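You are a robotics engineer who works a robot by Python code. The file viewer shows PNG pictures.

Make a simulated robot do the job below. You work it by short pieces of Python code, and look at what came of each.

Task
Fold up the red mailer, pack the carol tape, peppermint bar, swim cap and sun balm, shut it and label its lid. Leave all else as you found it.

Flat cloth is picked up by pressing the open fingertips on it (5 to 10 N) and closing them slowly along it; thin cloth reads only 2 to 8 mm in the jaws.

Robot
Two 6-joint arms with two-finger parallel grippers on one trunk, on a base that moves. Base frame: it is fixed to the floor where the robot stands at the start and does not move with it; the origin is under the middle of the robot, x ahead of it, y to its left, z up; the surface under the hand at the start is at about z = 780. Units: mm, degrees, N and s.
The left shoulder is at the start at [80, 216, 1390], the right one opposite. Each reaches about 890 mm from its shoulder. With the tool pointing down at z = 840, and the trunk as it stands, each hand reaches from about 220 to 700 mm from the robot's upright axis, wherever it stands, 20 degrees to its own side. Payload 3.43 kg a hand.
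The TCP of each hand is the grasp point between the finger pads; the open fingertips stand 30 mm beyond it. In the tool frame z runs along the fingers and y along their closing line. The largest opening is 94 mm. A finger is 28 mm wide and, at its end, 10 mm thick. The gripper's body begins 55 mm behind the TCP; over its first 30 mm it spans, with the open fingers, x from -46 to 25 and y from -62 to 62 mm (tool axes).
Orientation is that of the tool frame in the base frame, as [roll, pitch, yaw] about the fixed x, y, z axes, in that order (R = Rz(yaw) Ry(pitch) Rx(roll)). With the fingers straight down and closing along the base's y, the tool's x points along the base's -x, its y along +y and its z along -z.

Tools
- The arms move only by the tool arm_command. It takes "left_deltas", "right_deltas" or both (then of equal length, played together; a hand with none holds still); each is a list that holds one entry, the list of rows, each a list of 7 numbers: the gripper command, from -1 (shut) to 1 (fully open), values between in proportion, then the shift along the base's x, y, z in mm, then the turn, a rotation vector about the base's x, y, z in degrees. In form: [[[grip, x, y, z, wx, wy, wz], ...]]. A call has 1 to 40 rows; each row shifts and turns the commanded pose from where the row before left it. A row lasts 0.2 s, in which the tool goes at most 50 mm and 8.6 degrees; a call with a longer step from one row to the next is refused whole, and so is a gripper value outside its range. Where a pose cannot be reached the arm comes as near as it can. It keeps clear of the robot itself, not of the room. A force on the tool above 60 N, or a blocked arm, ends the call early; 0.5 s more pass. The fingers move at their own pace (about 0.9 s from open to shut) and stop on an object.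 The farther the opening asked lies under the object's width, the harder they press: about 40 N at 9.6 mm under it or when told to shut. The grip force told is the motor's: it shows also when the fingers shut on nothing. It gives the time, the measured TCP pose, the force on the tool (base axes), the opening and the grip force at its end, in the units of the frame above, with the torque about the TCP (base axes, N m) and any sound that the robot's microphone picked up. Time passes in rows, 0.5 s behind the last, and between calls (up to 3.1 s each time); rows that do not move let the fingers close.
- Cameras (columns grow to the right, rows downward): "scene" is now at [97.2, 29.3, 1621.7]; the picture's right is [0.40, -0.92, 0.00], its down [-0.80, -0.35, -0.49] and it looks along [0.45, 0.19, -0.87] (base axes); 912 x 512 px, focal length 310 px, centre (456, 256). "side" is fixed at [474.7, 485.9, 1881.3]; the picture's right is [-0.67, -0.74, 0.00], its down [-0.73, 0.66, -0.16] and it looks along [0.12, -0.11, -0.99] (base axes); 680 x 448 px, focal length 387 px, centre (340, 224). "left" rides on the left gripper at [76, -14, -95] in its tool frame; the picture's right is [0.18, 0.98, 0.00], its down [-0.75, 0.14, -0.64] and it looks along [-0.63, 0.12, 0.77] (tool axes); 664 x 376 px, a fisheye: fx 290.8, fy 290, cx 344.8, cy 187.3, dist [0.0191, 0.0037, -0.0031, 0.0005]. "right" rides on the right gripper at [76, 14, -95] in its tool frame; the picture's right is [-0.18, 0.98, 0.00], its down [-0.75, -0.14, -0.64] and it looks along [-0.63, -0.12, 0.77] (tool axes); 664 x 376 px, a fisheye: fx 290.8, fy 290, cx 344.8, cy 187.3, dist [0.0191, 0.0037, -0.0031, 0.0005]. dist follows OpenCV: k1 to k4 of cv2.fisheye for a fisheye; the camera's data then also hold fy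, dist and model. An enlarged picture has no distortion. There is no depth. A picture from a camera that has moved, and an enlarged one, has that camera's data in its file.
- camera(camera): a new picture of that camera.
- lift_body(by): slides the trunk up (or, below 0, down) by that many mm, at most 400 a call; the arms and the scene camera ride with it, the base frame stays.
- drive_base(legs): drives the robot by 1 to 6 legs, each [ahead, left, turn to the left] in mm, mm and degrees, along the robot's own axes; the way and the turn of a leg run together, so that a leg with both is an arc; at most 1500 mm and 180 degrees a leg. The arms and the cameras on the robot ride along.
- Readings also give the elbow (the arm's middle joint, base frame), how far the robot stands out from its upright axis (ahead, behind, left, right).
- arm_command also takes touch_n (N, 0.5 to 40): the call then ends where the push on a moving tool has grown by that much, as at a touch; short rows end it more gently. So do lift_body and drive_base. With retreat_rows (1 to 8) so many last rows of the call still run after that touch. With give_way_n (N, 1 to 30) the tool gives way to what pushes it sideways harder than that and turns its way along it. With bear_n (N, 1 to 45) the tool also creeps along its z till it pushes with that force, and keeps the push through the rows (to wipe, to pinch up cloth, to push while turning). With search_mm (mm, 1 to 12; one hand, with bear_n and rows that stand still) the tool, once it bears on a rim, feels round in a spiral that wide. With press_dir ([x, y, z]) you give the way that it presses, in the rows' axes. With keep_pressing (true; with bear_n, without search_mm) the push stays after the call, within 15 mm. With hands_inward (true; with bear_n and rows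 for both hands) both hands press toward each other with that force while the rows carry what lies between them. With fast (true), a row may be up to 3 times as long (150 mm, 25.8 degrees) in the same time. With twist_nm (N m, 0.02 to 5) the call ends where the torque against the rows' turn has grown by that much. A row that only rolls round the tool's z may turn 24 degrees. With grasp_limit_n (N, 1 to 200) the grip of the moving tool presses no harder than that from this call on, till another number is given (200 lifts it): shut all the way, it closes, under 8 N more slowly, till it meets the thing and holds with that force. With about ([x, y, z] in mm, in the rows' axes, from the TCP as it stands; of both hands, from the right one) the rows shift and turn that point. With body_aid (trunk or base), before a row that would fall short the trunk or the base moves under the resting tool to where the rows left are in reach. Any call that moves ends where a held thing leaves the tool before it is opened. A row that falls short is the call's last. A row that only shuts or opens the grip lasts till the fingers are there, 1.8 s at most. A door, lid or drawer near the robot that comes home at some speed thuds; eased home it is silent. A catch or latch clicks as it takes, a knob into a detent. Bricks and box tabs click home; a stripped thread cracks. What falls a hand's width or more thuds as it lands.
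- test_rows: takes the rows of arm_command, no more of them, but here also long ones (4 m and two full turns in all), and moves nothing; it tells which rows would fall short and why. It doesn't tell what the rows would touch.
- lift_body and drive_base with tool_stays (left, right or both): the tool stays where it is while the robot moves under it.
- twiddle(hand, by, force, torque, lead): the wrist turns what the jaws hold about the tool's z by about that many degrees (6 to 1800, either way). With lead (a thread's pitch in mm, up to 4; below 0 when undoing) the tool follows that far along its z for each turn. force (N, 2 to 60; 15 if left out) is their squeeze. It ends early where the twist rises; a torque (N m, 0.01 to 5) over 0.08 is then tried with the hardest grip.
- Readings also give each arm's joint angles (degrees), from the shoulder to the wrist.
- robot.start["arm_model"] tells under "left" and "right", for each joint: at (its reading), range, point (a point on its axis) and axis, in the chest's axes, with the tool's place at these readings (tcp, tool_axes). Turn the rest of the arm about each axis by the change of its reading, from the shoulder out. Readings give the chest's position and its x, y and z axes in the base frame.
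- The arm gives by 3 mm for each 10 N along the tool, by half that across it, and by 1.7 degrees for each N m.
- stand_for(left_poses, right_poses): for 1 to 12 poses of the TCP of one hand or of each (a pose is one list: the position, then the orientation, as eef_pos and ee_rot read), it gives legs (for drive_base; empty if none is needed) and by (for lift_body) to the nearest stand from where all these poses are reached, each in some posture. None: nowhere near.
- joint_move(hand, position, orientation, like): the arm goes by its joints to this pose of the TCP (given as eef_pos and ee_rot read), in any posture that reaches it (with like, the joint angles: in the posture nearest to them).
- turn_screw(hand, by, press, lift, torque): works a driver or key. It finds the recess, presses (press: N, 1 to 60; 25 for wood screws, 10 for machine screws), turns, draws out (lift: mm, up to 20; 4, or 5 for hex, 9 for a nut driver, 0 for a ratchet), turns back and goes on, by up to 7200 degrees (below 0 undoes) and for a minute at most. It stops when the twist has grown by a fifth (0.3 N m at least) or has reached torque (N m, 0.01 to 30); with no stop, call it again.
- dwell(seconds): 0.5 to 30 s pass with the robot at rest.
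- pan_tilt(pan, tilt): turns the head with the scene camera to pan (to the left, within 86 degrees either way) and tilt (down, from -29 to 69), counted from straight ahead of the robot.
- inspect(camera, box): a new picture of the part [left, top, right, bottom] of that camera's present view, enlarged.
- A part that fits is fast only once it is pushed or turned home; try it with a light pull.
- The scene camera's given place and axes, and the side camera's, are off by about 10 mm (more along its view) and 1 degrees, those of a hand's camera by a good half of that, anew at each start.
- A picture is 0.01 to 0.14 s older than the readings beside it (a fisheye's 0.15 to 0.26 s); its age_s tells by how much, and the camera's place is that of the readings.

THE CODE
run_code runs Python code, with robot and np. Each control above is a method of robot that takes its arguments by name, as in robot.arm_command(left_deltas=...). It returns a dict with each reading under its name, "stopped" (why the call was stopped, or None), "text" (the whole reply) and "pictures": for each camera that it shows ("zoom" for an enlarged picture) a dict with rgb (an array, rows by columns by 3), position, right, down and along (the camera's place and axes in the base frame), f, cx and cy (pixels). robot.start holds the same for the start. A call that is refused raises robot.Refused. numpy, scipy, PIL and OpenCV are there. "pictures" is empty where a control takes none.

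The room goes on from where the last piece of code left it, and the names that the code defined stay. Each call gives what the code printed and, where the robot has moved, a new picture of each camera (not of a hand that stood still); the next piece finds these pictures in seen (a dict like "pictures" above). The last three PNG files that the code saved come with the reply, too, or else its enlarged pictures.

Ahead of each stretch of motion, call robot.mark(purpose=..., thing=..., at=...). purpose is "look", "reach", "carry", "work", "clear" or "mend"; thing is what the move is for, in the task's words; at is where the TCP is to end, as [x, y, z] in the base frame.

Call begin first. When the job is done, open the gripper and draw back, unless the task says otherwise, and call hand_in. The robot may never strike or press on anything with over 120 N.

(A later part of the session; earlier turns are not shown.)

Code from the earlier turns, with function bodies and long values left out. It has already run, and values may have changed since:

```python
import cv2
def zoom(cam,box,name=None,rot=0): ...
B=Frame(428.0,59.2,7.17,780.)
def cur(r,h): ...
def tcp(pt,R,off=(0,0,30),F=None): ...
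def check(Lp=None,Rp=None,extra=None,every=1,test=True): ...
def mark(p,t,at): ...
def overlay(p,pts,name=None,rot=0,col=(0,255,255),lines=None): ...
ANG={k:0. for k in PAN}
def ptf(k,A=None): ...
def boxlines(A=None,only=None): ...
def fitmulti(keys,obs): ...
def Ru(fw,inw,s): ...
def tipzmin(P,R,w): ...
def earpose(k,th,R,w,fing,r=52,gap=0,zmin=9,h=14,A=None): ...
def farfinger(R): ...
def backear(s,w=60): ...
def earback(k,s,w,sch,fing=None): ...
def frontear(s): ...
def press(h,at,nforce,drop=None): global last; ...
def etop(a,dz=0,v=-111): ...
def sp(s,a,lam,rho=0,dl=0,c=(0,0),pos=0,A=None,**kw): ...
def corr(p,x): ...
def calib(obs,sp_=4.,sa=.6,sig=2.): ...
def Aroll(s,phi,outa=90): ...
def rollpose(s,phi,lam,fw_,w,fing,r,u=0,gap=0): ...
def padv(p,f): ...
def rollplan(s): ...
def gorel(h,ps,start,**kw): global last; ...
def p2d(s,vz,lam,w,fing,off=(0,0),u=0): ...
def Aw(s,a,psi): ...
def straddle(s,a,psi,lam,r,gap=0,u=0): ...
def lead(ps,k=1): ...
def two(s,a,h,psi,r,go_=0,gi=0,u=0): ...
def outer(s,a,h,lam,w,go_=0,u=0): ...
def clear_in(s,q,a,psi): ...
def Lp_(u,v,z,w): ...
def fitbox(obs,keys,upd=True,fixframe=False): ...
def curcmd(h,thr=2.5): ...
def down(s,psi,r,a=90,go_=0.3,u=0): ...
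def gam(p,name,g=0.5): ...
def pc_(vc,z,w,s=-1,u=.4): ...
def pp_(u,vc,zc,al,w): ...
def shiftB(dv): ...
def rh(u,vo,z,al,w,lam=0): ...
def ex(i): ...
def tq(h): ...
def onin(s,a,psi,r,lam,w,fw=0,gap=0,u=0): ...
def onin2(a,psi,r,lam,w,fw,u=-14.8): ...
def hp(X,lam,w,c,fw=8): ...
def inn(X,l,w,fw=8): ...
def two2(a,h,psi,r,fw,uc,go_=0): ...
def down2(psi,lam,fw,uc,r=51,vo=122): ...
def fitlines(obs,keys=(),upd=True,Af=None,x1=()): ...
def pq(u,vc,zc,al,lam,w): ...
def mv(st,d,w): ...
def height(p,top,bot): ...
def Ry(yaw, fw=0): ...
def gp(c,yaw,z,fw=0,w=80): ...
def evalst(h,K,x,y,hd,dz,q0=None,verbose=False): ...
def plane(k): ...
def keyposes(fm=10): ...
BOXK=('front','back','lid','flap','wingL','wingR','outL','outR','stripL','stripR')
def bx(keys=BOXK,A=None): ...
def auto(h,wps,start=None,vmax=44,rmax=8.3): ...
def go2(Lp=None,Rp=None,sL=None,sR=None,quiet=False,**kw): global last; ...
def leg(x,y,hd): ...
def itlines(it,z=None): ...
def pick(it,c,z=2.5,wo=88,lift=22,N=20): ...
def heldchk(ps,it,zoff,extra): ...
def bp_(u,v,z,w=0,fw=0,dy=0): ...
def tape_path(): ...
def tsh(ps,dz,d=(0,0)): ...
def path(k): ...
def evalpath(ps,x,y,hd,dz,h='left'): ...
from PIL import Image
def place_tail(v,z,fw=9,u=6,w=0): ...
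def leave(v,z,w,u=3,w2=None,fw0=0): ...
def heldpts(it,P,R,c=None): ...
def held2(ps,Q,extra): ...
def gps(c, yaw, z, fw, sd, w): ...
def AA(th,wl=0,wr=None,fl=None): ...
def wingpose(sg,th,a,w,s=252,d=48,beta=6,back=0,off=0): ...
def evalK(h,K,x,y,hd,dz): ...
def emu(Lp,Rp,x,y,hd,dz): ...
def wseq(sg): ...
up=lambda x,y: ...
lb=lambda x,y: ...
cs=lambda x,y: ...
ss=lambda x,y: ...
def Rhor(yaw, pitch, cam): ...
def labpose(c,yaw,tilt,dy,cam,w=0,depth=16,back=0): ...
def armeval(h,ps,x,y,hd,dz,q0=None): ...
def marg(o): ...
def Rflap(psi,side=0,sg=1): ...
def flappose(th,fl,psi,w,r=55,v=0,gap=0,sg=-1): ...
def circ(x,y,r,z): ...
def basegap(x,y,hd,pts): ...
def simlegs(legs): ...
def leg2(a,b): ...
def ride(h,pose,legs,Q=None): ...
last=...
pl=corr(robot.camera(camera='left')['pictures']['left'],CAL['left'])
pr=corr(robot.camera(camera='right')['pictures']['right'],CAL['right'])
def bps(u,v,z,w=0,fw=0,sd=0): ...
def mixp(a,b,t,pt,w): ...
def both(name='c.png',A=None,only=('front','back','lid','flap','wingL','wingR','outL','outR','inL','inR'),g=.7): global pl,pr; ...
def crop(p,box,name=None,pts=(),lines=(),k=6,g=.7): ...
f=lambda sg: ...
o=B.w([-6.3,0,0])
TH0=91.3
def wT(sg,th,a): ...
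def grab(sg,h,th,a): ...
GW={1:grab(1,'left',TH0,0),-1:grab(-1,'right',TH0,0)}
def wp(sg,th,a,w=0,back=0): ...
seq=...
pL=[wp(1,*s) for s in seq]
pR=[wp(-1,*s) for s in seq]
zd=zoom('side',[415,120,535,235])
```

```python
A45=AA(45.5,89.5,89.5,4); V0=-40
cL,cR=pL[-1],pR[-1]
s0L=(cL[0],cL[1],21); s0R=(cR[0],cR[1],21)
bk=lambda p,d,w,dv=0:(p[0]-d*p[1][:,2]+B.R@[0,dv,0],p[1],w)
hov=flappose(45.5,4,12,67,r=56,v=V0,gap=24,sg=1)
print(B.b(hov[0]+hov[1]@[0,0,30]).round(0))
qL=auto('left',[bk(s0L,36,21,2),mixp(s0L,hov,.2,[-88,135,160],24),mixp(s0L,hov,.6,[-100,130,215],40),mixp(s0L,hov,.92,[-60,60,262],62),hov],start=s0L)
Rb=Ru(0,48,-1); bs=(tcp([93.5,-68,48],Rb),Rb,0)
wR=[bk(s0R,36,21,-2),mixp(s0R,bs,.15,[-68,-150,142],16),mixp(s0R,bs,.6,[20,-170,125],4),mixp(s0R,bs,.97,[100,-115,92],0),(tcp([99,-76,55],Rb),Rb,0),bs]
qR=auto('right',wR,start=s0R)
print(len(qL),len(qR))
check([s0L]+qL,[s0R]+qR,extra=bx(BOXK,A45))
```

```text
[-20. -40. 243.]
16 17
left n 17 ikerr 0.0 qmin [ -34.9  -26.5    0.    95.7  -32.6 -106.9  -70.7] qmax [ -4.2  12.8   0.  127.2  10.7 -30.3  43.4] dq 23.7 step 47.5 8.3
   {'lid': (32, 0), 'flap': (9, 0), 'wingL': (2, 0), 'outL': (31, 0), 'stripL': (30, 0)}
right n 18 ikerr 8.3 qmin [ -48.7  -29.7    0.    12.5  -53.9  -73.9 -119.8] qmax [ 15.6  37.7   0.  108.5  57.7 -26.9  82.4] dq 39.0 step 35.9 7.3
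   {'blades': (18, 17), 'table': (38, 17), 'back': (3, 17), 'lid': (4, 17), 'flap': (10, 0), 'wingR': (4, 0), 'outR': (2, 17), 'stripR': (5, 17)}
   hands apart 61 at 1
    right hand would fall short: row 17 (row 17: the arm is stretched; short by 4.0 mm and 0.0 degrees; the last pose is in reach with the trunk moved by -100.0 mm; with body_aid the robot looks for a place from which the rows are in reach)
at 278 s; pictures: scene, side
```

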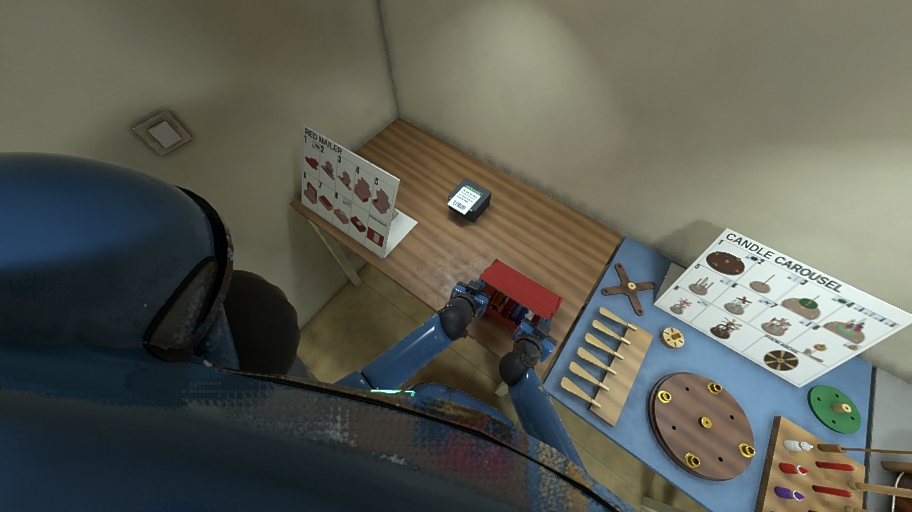

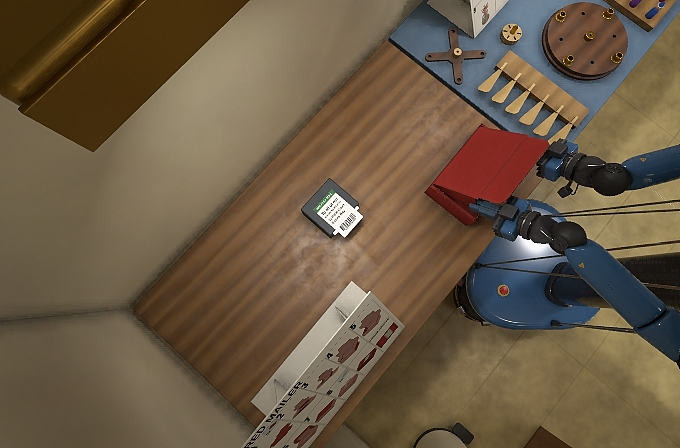

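```python
Rb=Ru(7,24,-1); bs=(tcp([97.5,-88,44],Rb),Rb,0)
wR=[bk(s0R,36,21,-2),mixp(s0R,bs,.15,[-68,-150,142],16),mixp(s0R,bs,.6,[20,-172,128],4),mixp(s0R,bs,.97,[102,-122,96],0),(tcp([103,-93,56],Rb),Rb,0),bs]
qR=auto('right',wR,start=s0R)
qL=auto('left',[bk(s0L,36,21,2),mixp(s0L,hov,.18,[-80,138,158],24),mixp(s0L,hov,.55,[-75,140,215],40),mixp(s0L,hov,.92,[-40,60,262],62),hov],start=s0L)
print(len(qL),len(qR))
check([s0L]+qL,[s0R]+qR,extra=bx(BOXK,A45))
check(qL[2:],qR[2:],extra=bx(BOXK,AA(52,89.5,89.5,4)),test=False)
```

```text
17 17
left n 18 ikerr 0.0 qmin [ -34.9  -25.7    0.    95.7  -32.6 -106.3  -71.4] qmax [ -2.5  12.8   0.  123.8  11.6 -30.3  43.4] dq 22.9 step 45.4 7.6
   {'lid': (32, 0), 'flap': (9, 0), 'wingL': (2, 0), 'outL': (31, 0), 'stripL': (30, 0)}
right n 18 ikerr 0.0 qmin [-48.7 -28.    0.   49.6 -53.9 -73.1 -87.3] qmax [  5.7  22.1   0.  109.8  25.4 -36.8  82.4] dq 25.5 step 35.9 7.3
   {'table': (37, 17), 'back': (3, 17), 'lid': (1, 17), 'flap': (10, 0), 'wingR': (1, 17), 'outR': (2, 17), 'stripR': (5, 17)}
   hands apart 61 at 1
    every row is in reach
left n 15 ikerr 0.0 qmin [ -34.9  -25.7    0.   102.8   -5.6 -106.3  -71.4] qmax [ -2.5  12.8   0.  123.8  11.6 -35.    1.6] dq 16.8 step 65.2 13.0
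   {'flap': (-4, 14), 'wingL': (37, 0)}
right n 15 ikerr 0.0 qmin [-33.4 -28.    0.   49.6 -41.7 -73.1 -87.3] qmax [  5.7  22.1   0.  109.8  25.4 -36.8  54.8] dq 25.5 step 68.0 15.0
   {'table': (37, 14), 'back': (3, 14), 'lid': (-3, 14), 'wingR': (-4, 14), 'outR': (2, 14), 'stripR': (5, 14)}
   hands apart 77 at 14
at 278 s; pictures: scene, side
```

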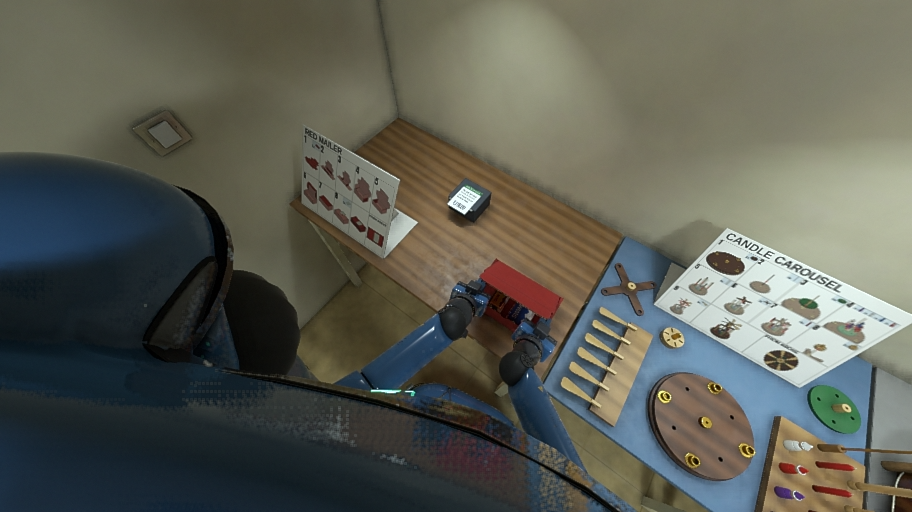

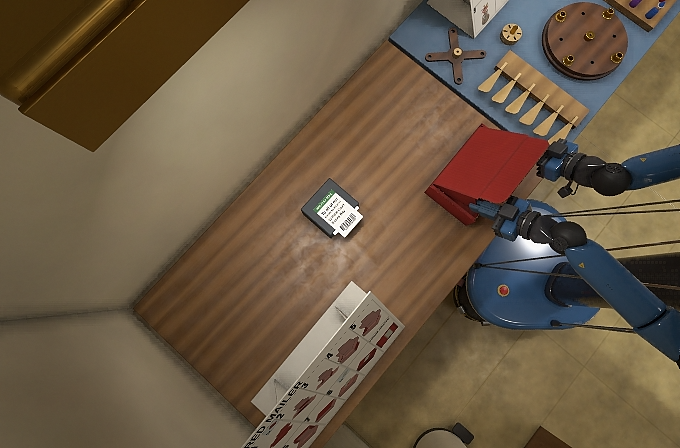

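```python
mark('clear','lid wings of the red mailer',bk(s0L,36,21)[0])
go2([s0L],[s0R],sL=cL,sR=cR)
both(A=A45)
zd2=zoom('side',[415,120,535,235])
Image.fromarray((255*(overlay(zd2,[],None,lines=boxlines(A45,only=('front','back','lid','flap','wingL','outL','outR')))/255)**.7).astype(np.uint8)).resize((1360,896)).save('b.png')
```

```text
left tcp [382.1  79.5 912.9] tip(box) [-33.3 100.4 115.2] rot [-176.9   53.7 -162. ] F(box) [1.  1.1 0.2] w 20.8 gf 1.0
right tcp [ 409.9 -118.8  913.5] tip(box) [ -38.  -103.8  115.8] rot [ 176.4   53.7 -179.9] F(box) [-0.4 -1.3  0.2] w 21.2 gf 0.0
stopped: None | t 279.2 | chest [-15.2, -170.2, 1493.6] | left joints allow a turn about the tool's z of: [210.0, -130.0] right joints allow a turn about the tool's z of: [90.0, -250.0] stops so far: 3, the hardest at 76 N
at 279 s; pictures: scene, right, left, side, c.png, b.png
```

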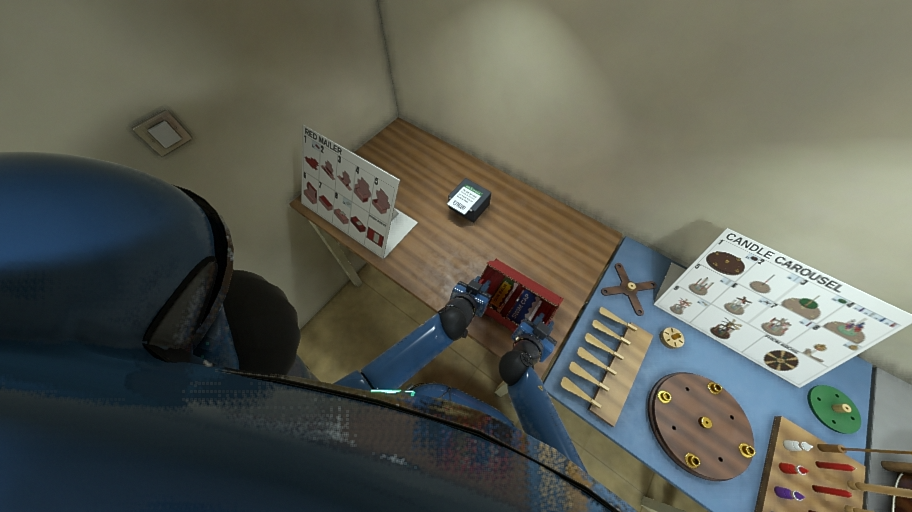

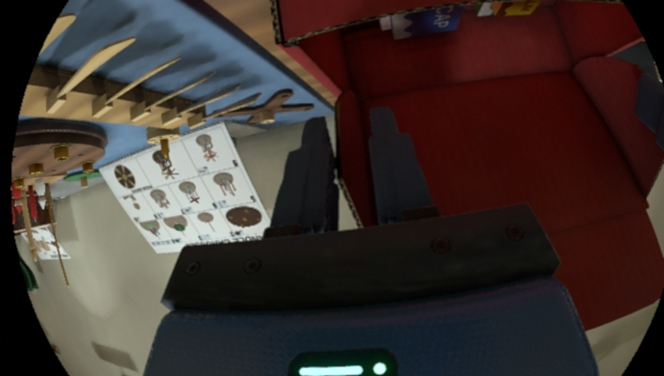

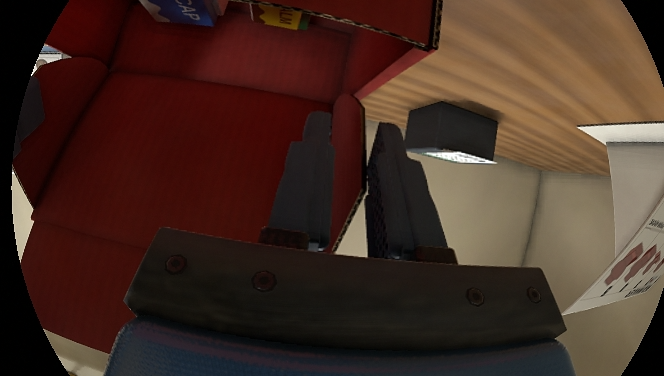

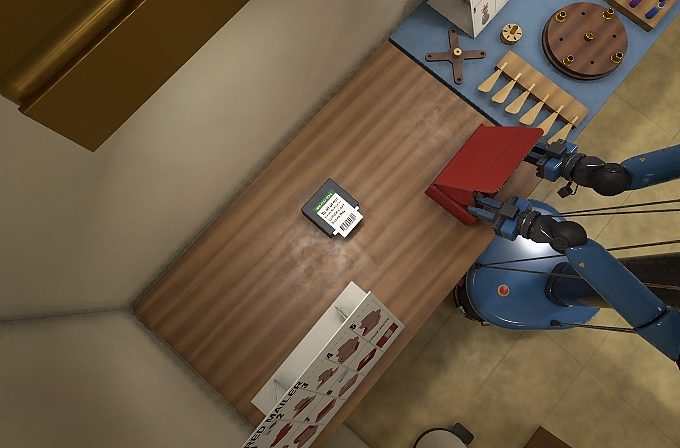

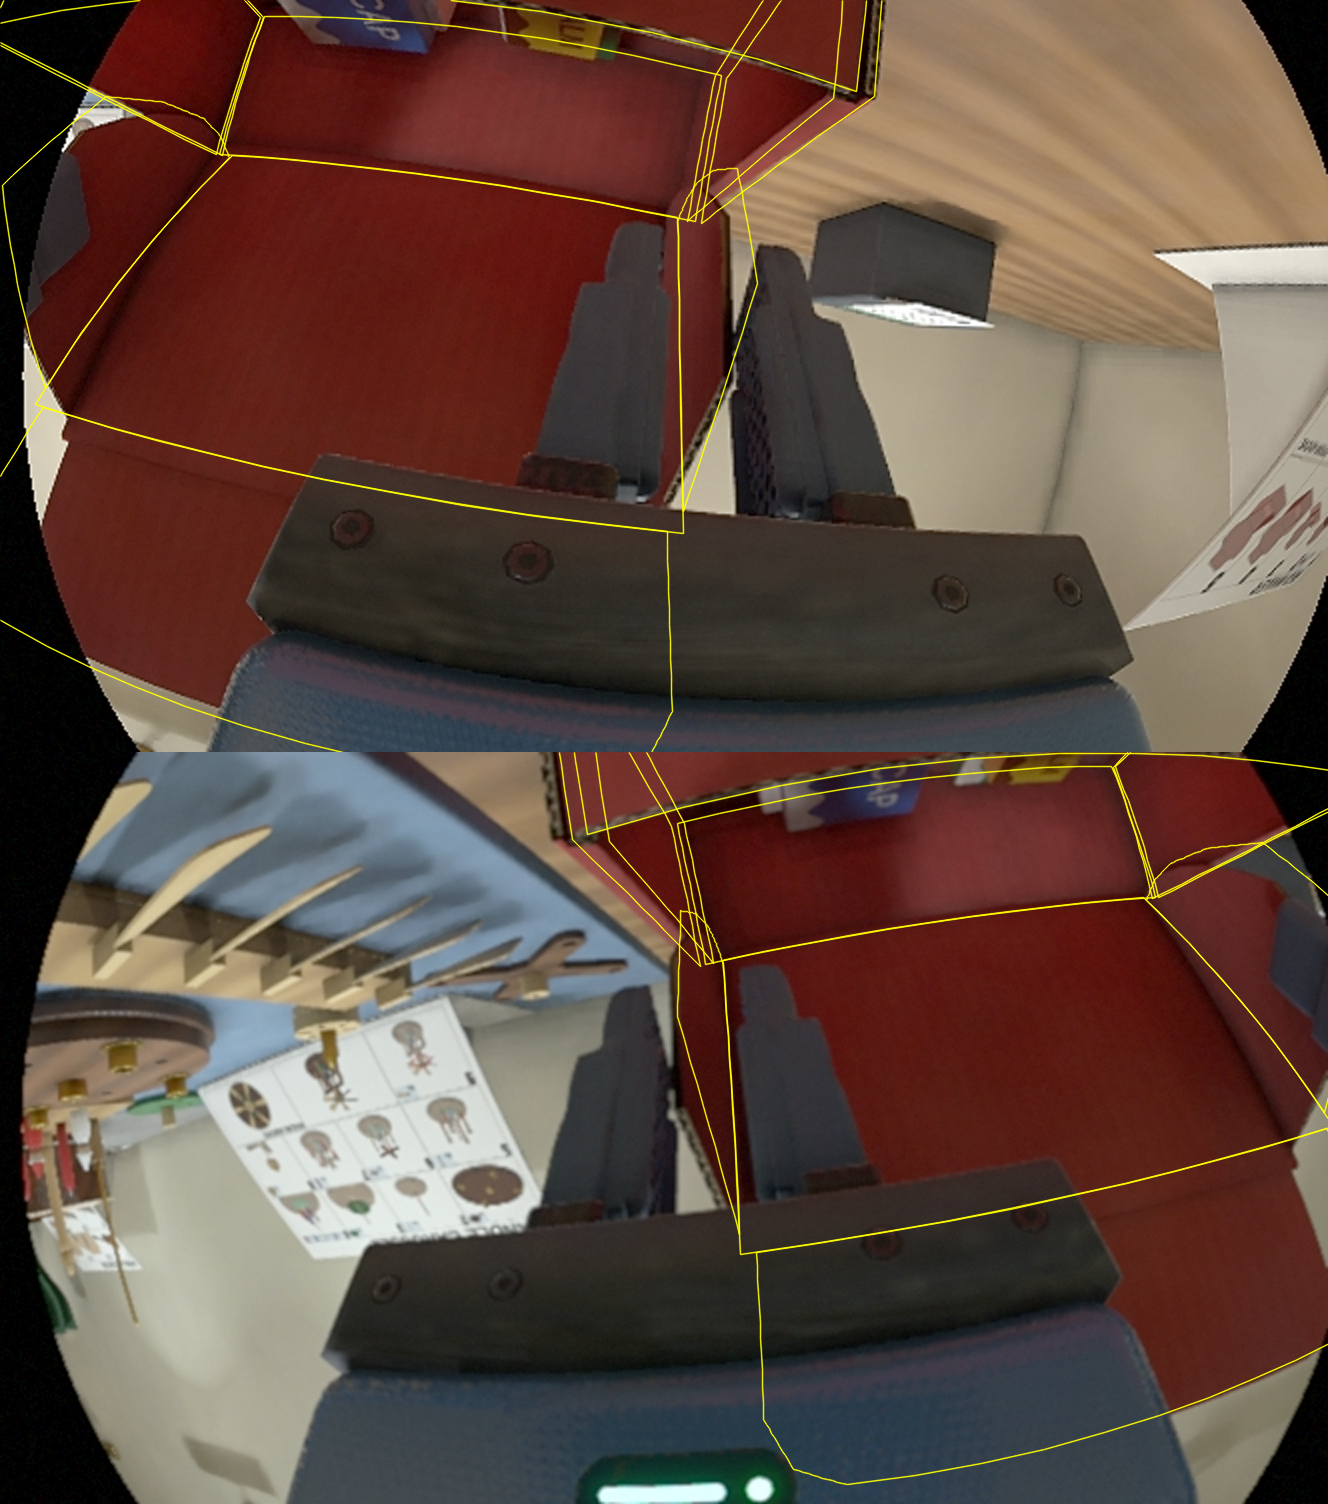

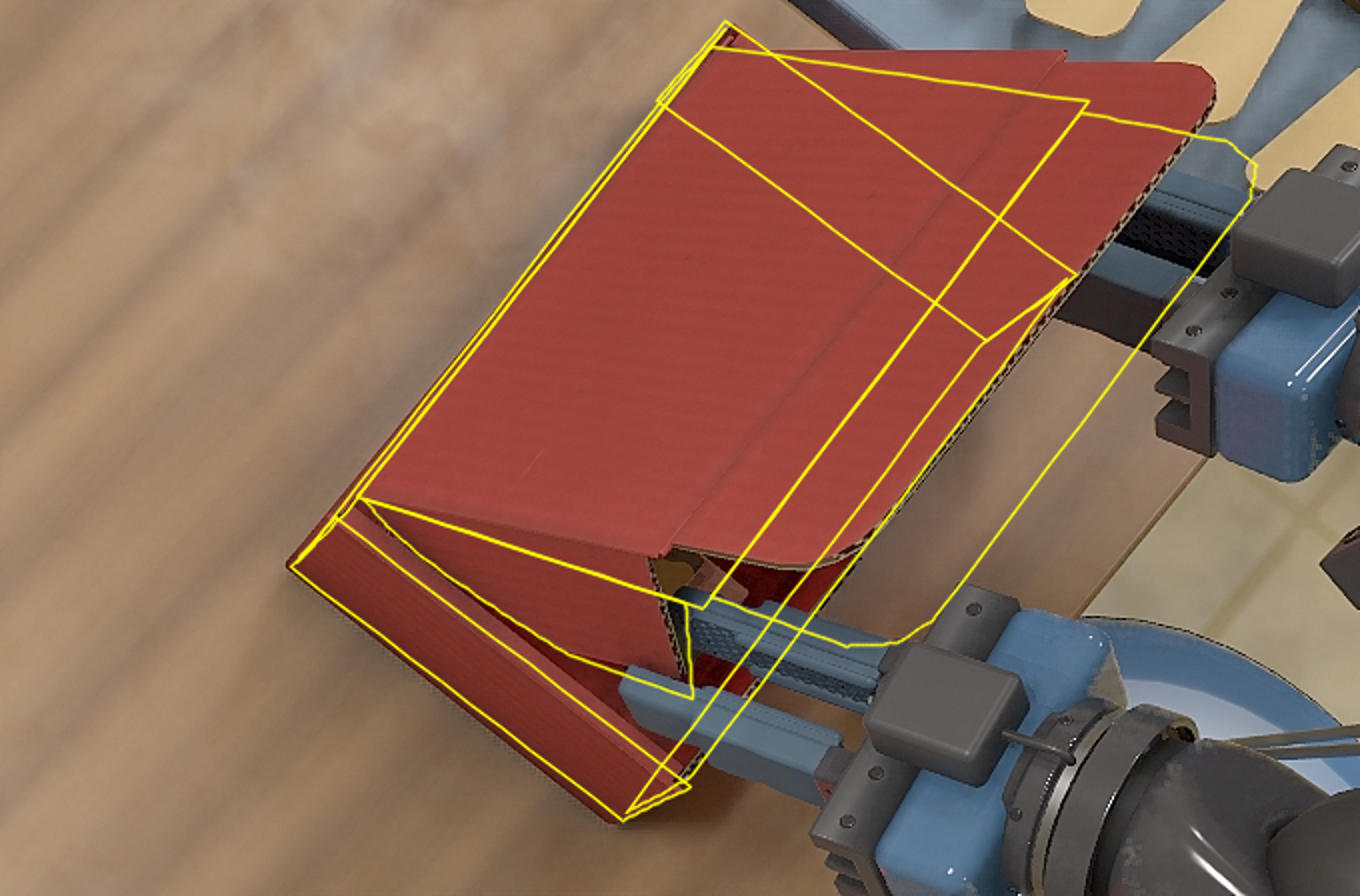

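```python
ss=lambda x,y,p=None:(p or zd2,(x+.5)/2-.5,(y+.5)/2-.5)
B0=(B.o.copy(),B.yaw); ANG.update(lid=35,wingL=89,wingR=89)
def ob(k,uv,z,t): return (t[0],k,uv,z,t[1:])
obs=[ob('lid',(295.5,-107),0,ss(1066,51)),ob('lid',(295.5,107),0,ss(664,558)),ob('lid',(148.5,-107),0,ss(713,48)),ob('lid',(148.5,107),0,ss(360,498)),ob('wingL',(266,170.5),1.5,ss(688,680)),ob('flap',(362,-84),1.5,ss(1206,108)),ob('flap',(362,84),1.5,ss(884,527)),ob('outL',(-76.5,118),0,ss(622,821)),ob('outL',(76.5,118),0,ss(289,565))]
fitbox(obs,['lid','wingL','flap'],upd=False)
r=robot.dwell(seconds=0.8)
for h in ('left','right'): print(h,np.array(r[h+'_ft_force'])@B.R,np.array(r[h+'_wrist_torque'])@B.R)
last=r
zd3=zoom('side',[415,120,535,235]); d=np.abs(cv2.GaussianBlur(zd3['rgb'],(0,0),1).astype(int)-cv2.GaussianBlur(zd2['rgb'],(0,0),1)).sum(2); Image.fromarray(np.clip(d*3,0,255).astype(np.uint8)).save('a.png')
cl=crop(pl,(280,60,440,260),'b.png',k=5,g=.5); cr=crop(pr,(270,60,430,260),'c.png',k=5,g=.5)
```

```text
shift(box) [-1.3  0.5] yaw 8.87 {'lid': np.float64(34.5), 'wingL': np.float64(87.0), 'flap': np.float64(-2.7)} res mm [-0.3 -0.8  1.5  0.1  0.6 -0.8 -1.5 -1.7 -0.1 -0.1  1.8 -1.7 -0.7  1.2
 -1.3  1.8 -0.3  2.1]
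left [-0.4  0.4 -0.1] [-0.  0.  0.]
right [0.1 0.2 0.7] [ 0. -0.  0.]
at 280 s; pictures: scene, side, a.png, b.png, c.png
```

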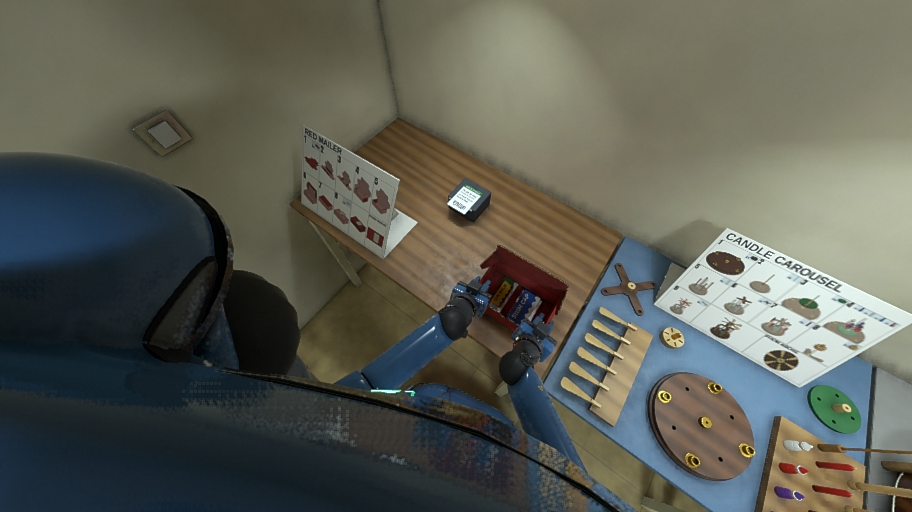

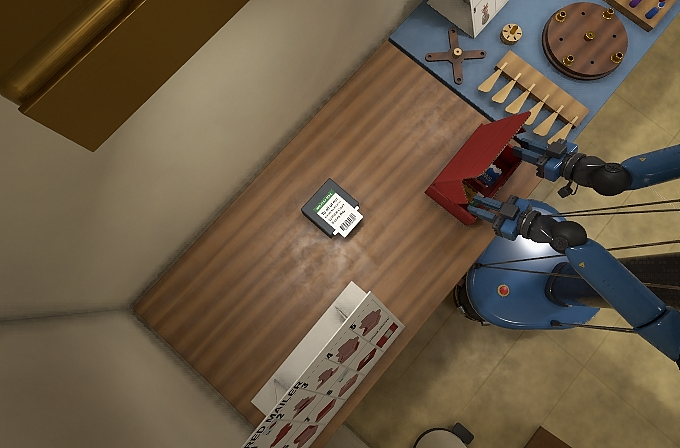

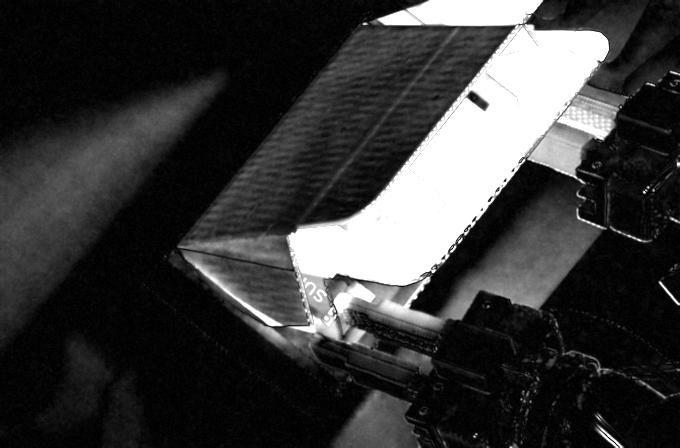

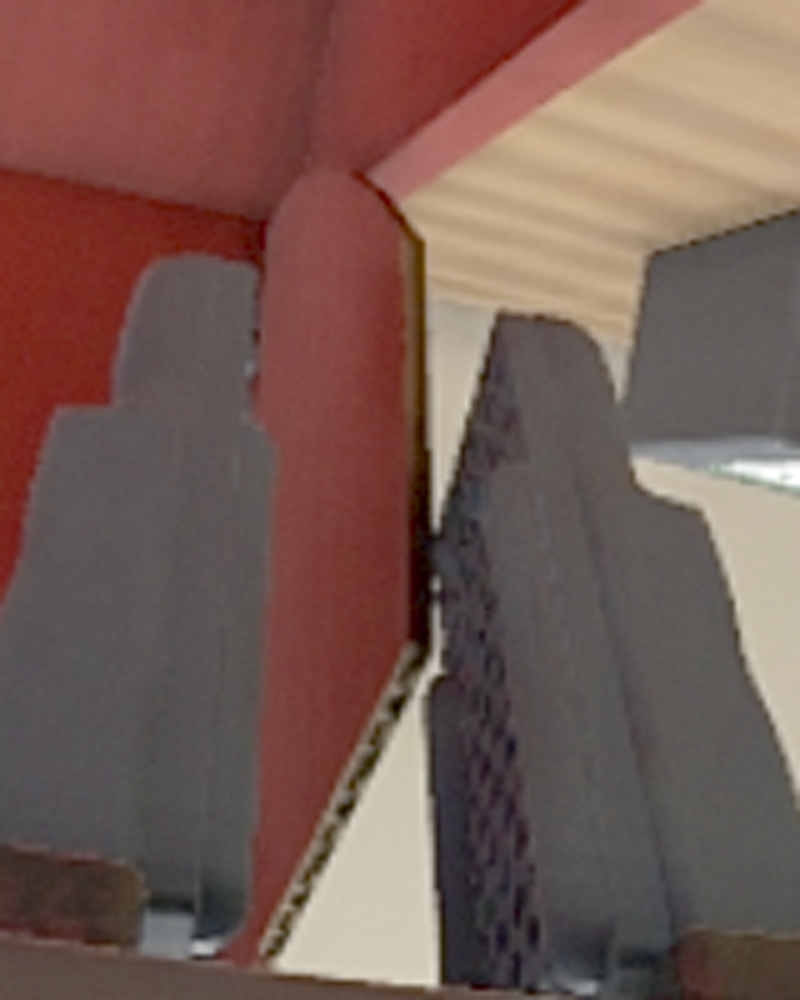

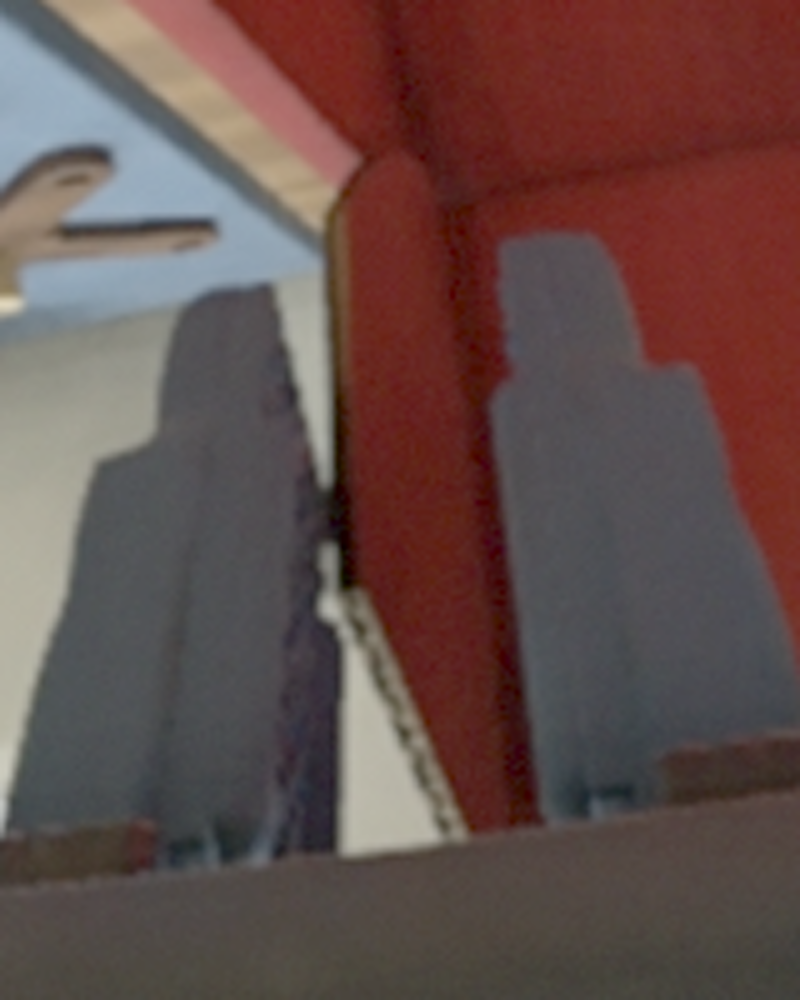

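```python
zd4=zoom('side',[415,100,535,235]); Image.fromarray((255*(zd4['rgb']/255)**.7).astype(np.uint8)).resize((1360,896)).save('a.png')
both(A=AA(68,87,87,0))
zs4=zoom('scene',[460,225,600,345],'b.png')
```

```text
at 280 s; pictures: a.png, c.png, b.png
```

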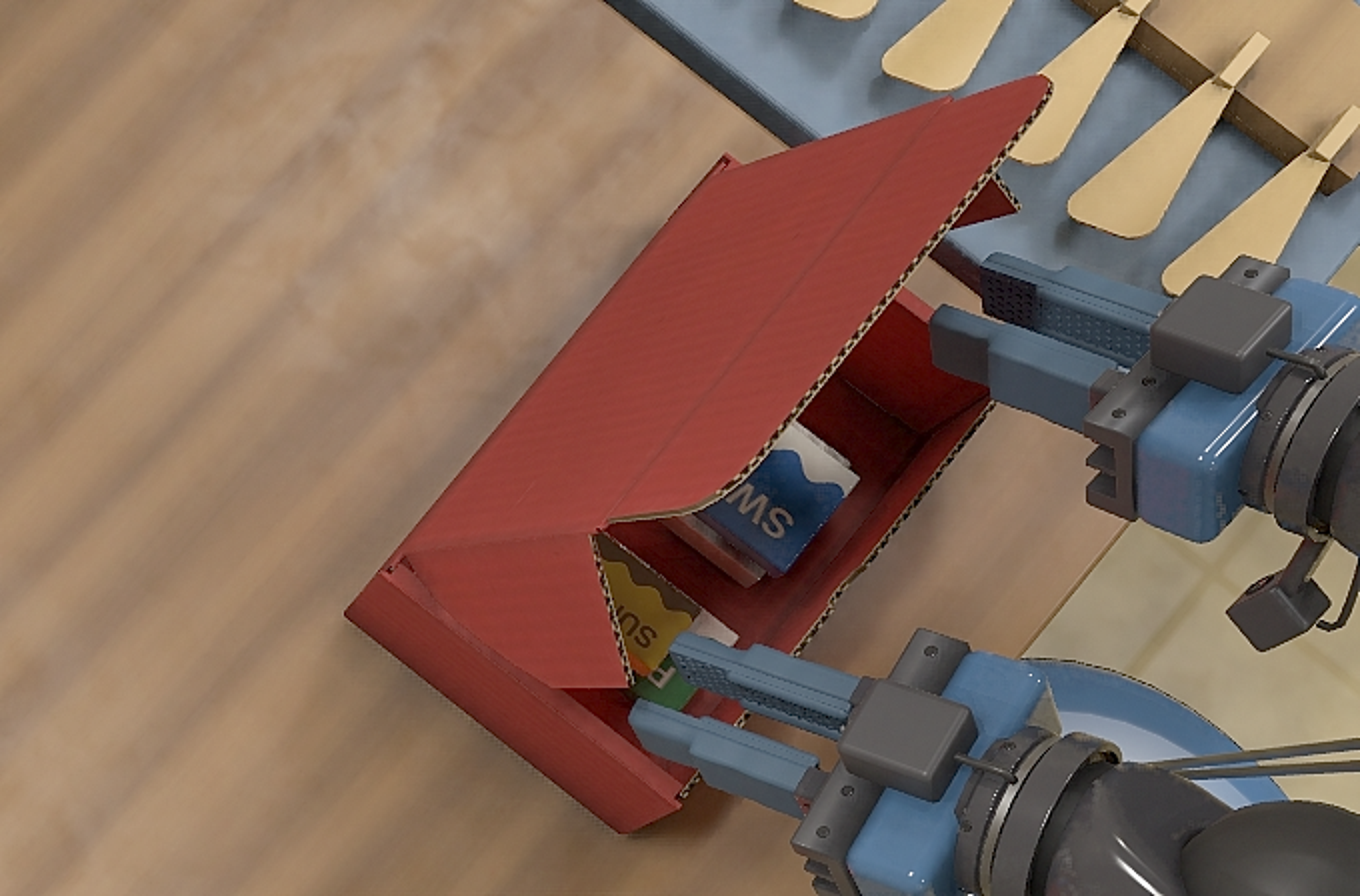

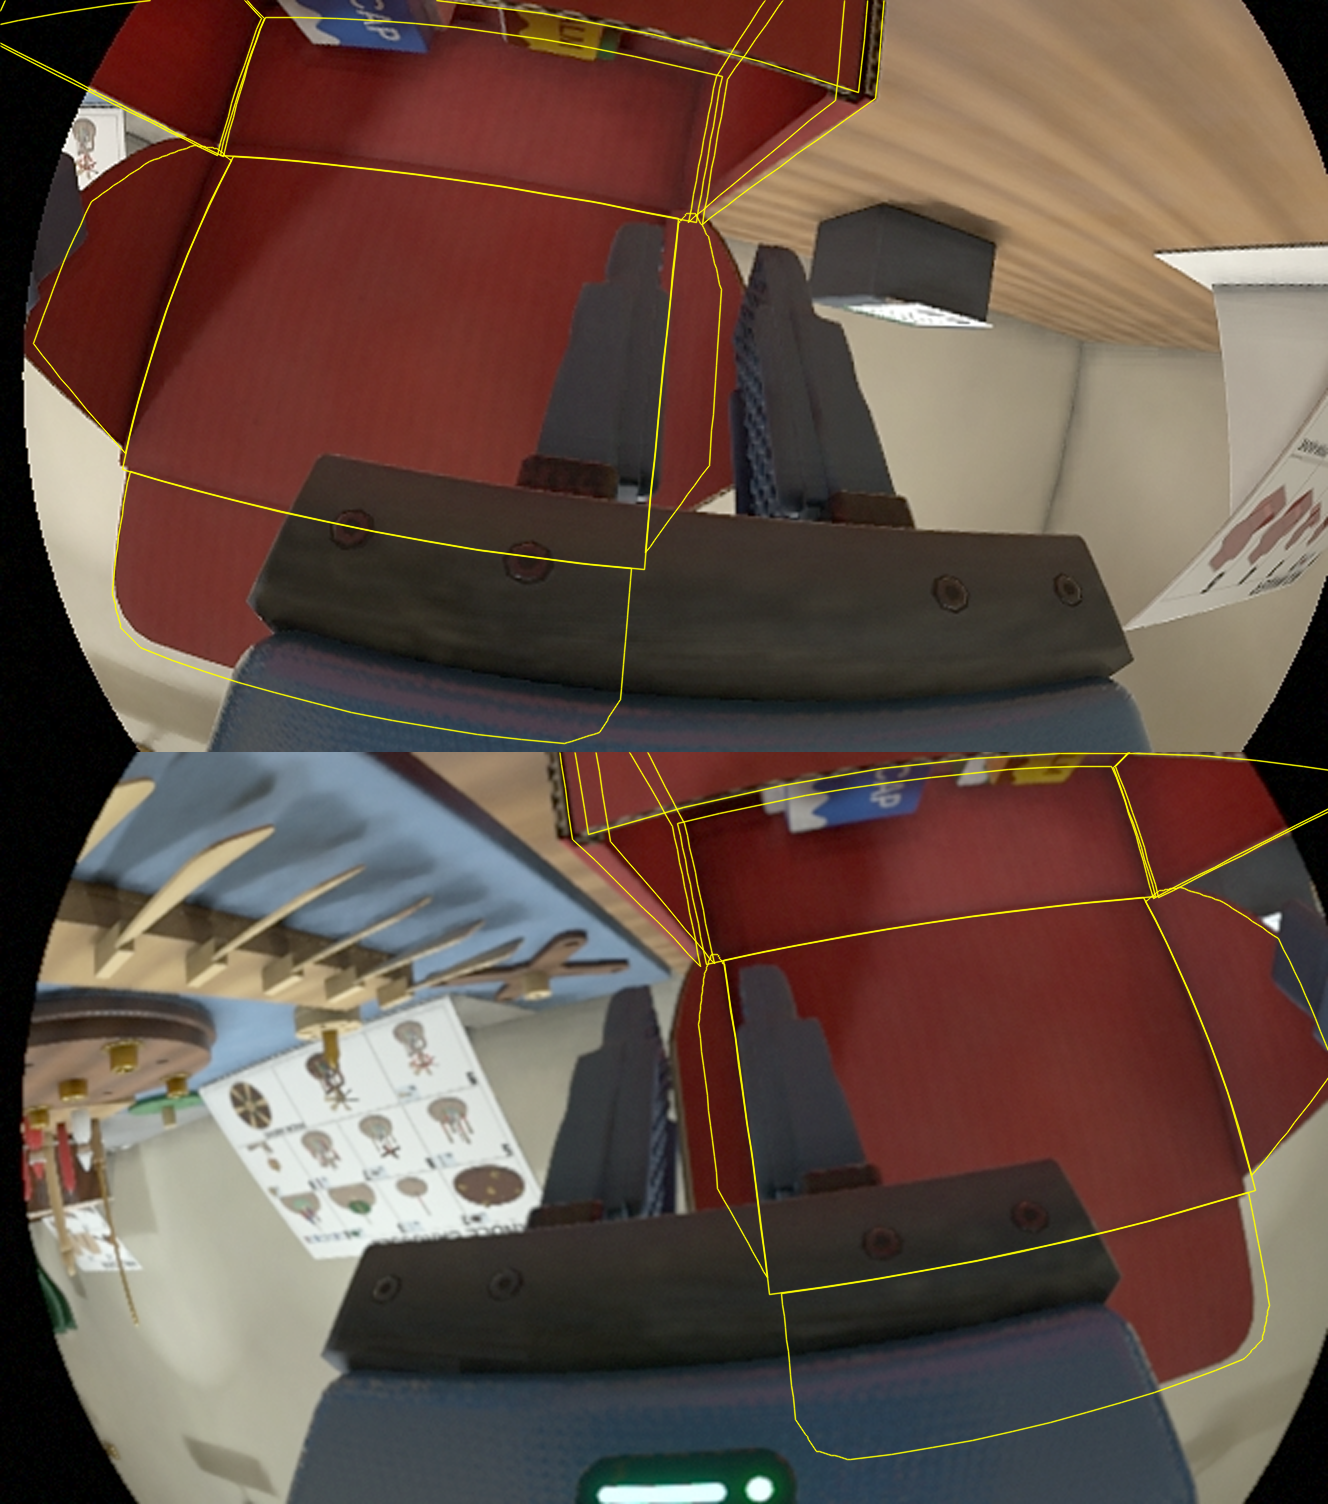

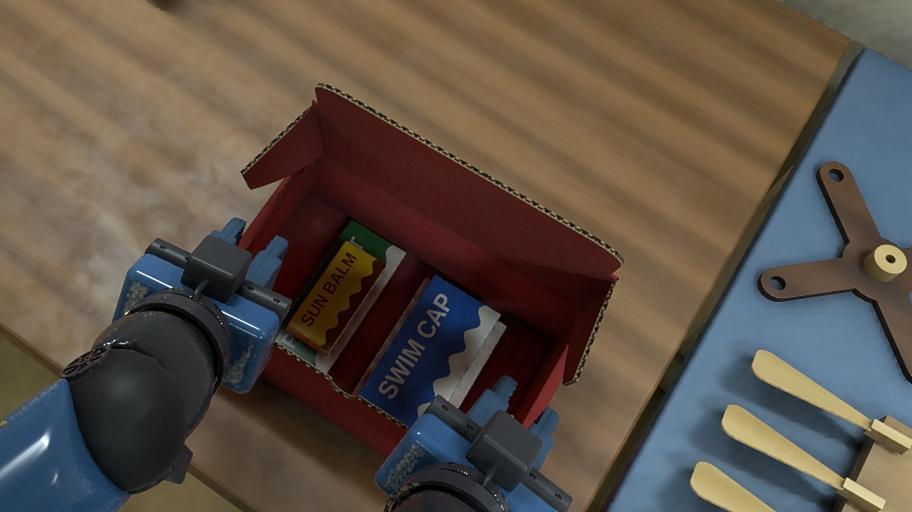

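```python
print(last['t'])
z1=zoom('side',[425,168,462,205]); Image.fromarray((255*(z1['rgb']/255)**.6).astype(np.uint8)).resize((1360,896)).save('a.png')
z2=zoom('scene',[470,245,515,290]); z3=zoom('scene',[535,280,580,325])
Image.fromarray((255*(np.vstack([z2['rgb'],z3['rgb']])/255)**.55).astype(np.uint8)).save('b.png')
s4=lambda x,y:(zd4,(x+.5)/2-.5,(y+.5)/2-.5)
ANG.update(lid=22,wingL=76,wingR=76)
obs=[ob('lid',(295.5,-107),0,s4(951,96)),ob('lid',(295.5,107),0,s4(601,529)),ob('lid',(148.5,-107),0,s4(738,165)),ob('lid',(148.5,107),0,s4(404,553)),ob('wingL',(266,170.5),1.5,s4(630,687)),ob('wingR',(266,-170.5),1.5,s4(1019,209)),ob('flap',(362,-84),1.5,s4(1045,103)),ob('flap',(362,84),1.5,s4(757,460)),ob('outL',(-76.5,118),0,s4(624,834)),ob('outL',(76.5,118),0,s4(345,612))]
fitbox(obs,['lid','wingL','wingR','flap'],upd=False)
```

```text
280.0
shift(box) [-2.8 -0.3] yaw 7.71 {'lid': np.float64(17.6), 'wingL': np.float64(69.7), 'wingR': np.float64(80.8), 'flap': np.float64(-0.5)} res mm [ 2.3 -1.1 -0.3 -2.1 -8.8  4.   0.9 -2.2 -0.4 -0.6  2.7  1.5  2.5 -1.7
 -1.6  1.   0.6  1.1  1.4  0.7]
at 280 s; pictures: a.png, b.png
```

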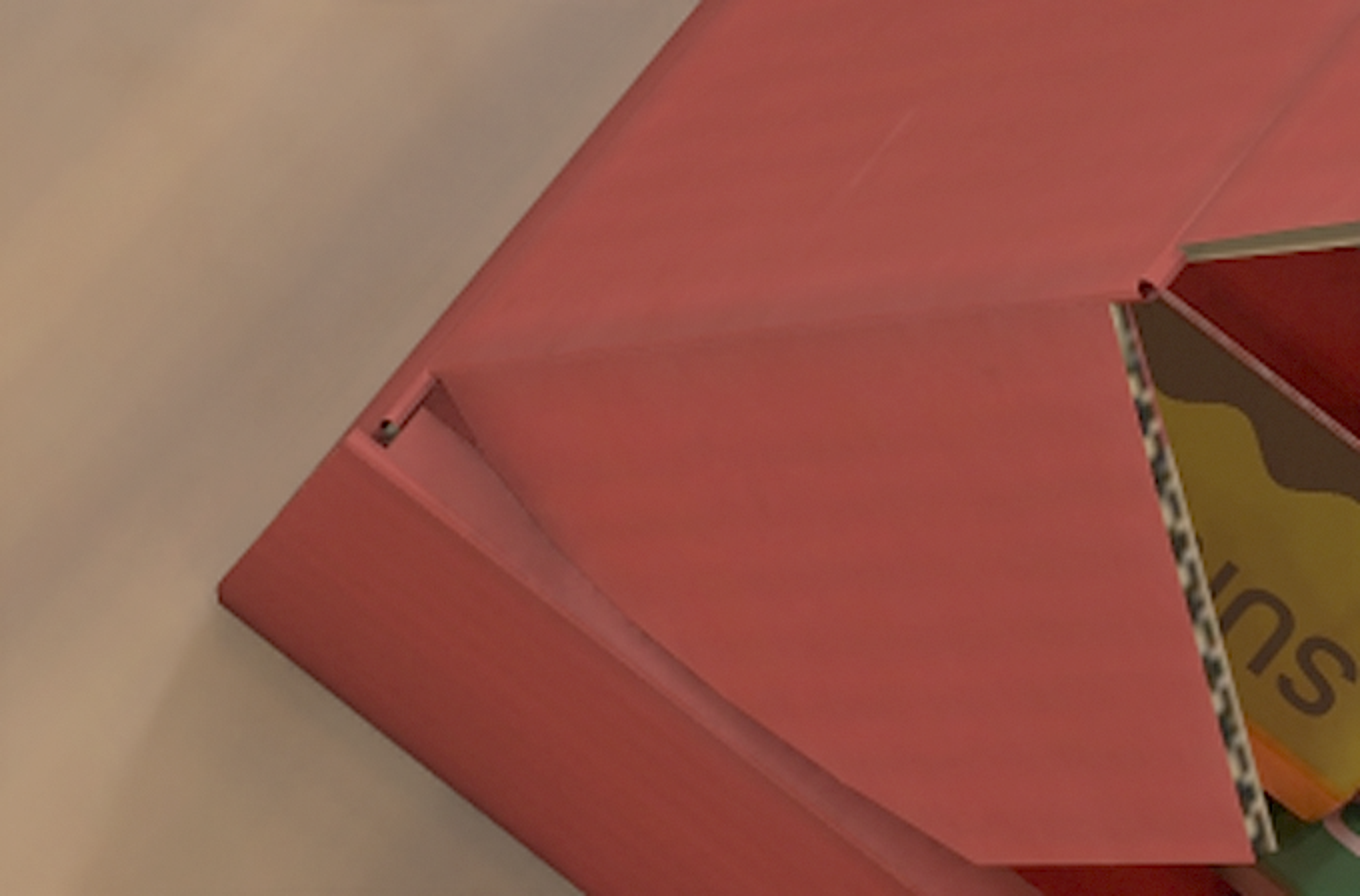

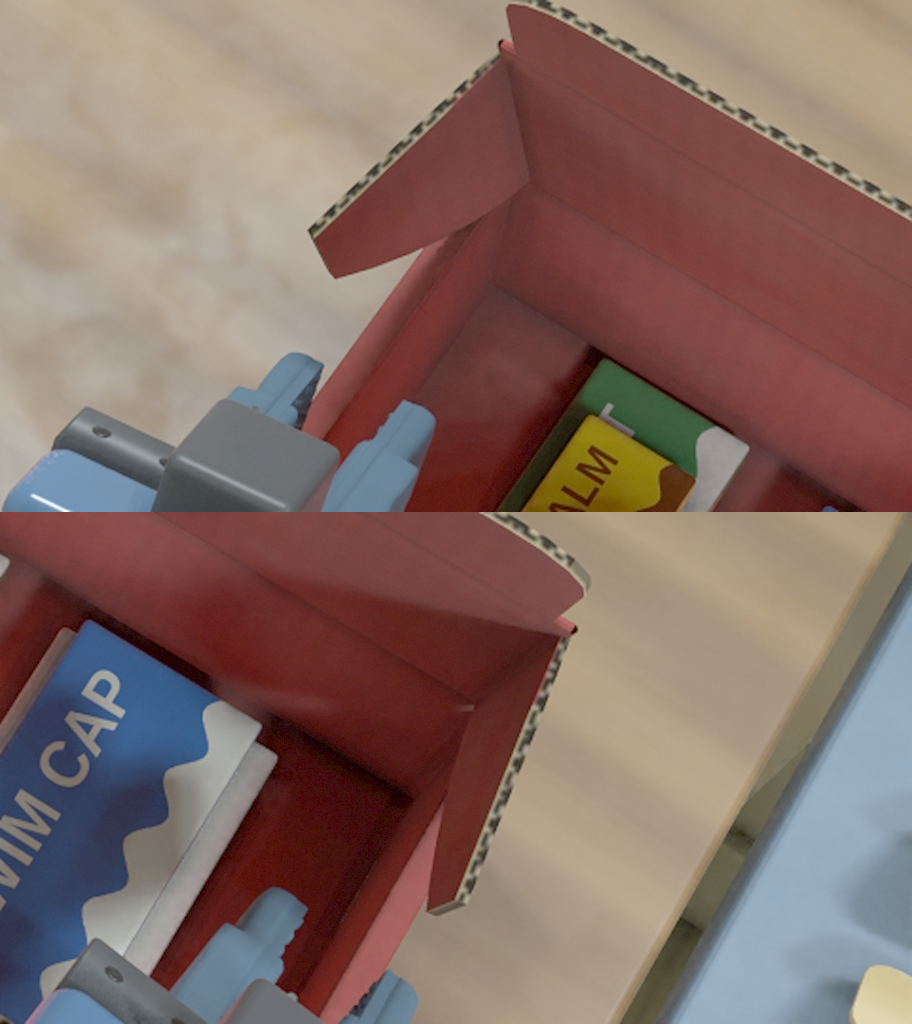

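```python
Z=[]
for i in range(2):
    last=robot.dwell(seconds=0.8); Z.append(zoom('side',[415,100,535,235]))
zd5=Z[-1]
Image.fromarray((255*(zd5['rgb']/255)**.7).astype(np.uint8)).resize((1360,896)).save('a.png')
Image.fromarray(np.stack([zd4['rgb'][...,0],Z[0]['rgb'][...,0],Z[1]['rgb'][...,0]],2)).resize((1360,896)).save('b.png')
zs5=zoom('scene',[460,225,600,345]); Image.fromarray((255*(zs5['rgb']/255)**.7).astype(np.uint8)).resize((1368,768)).save('c.png')
```

```text
at 282 s; pictures: scene, side, a.png, b.png, c.png
```

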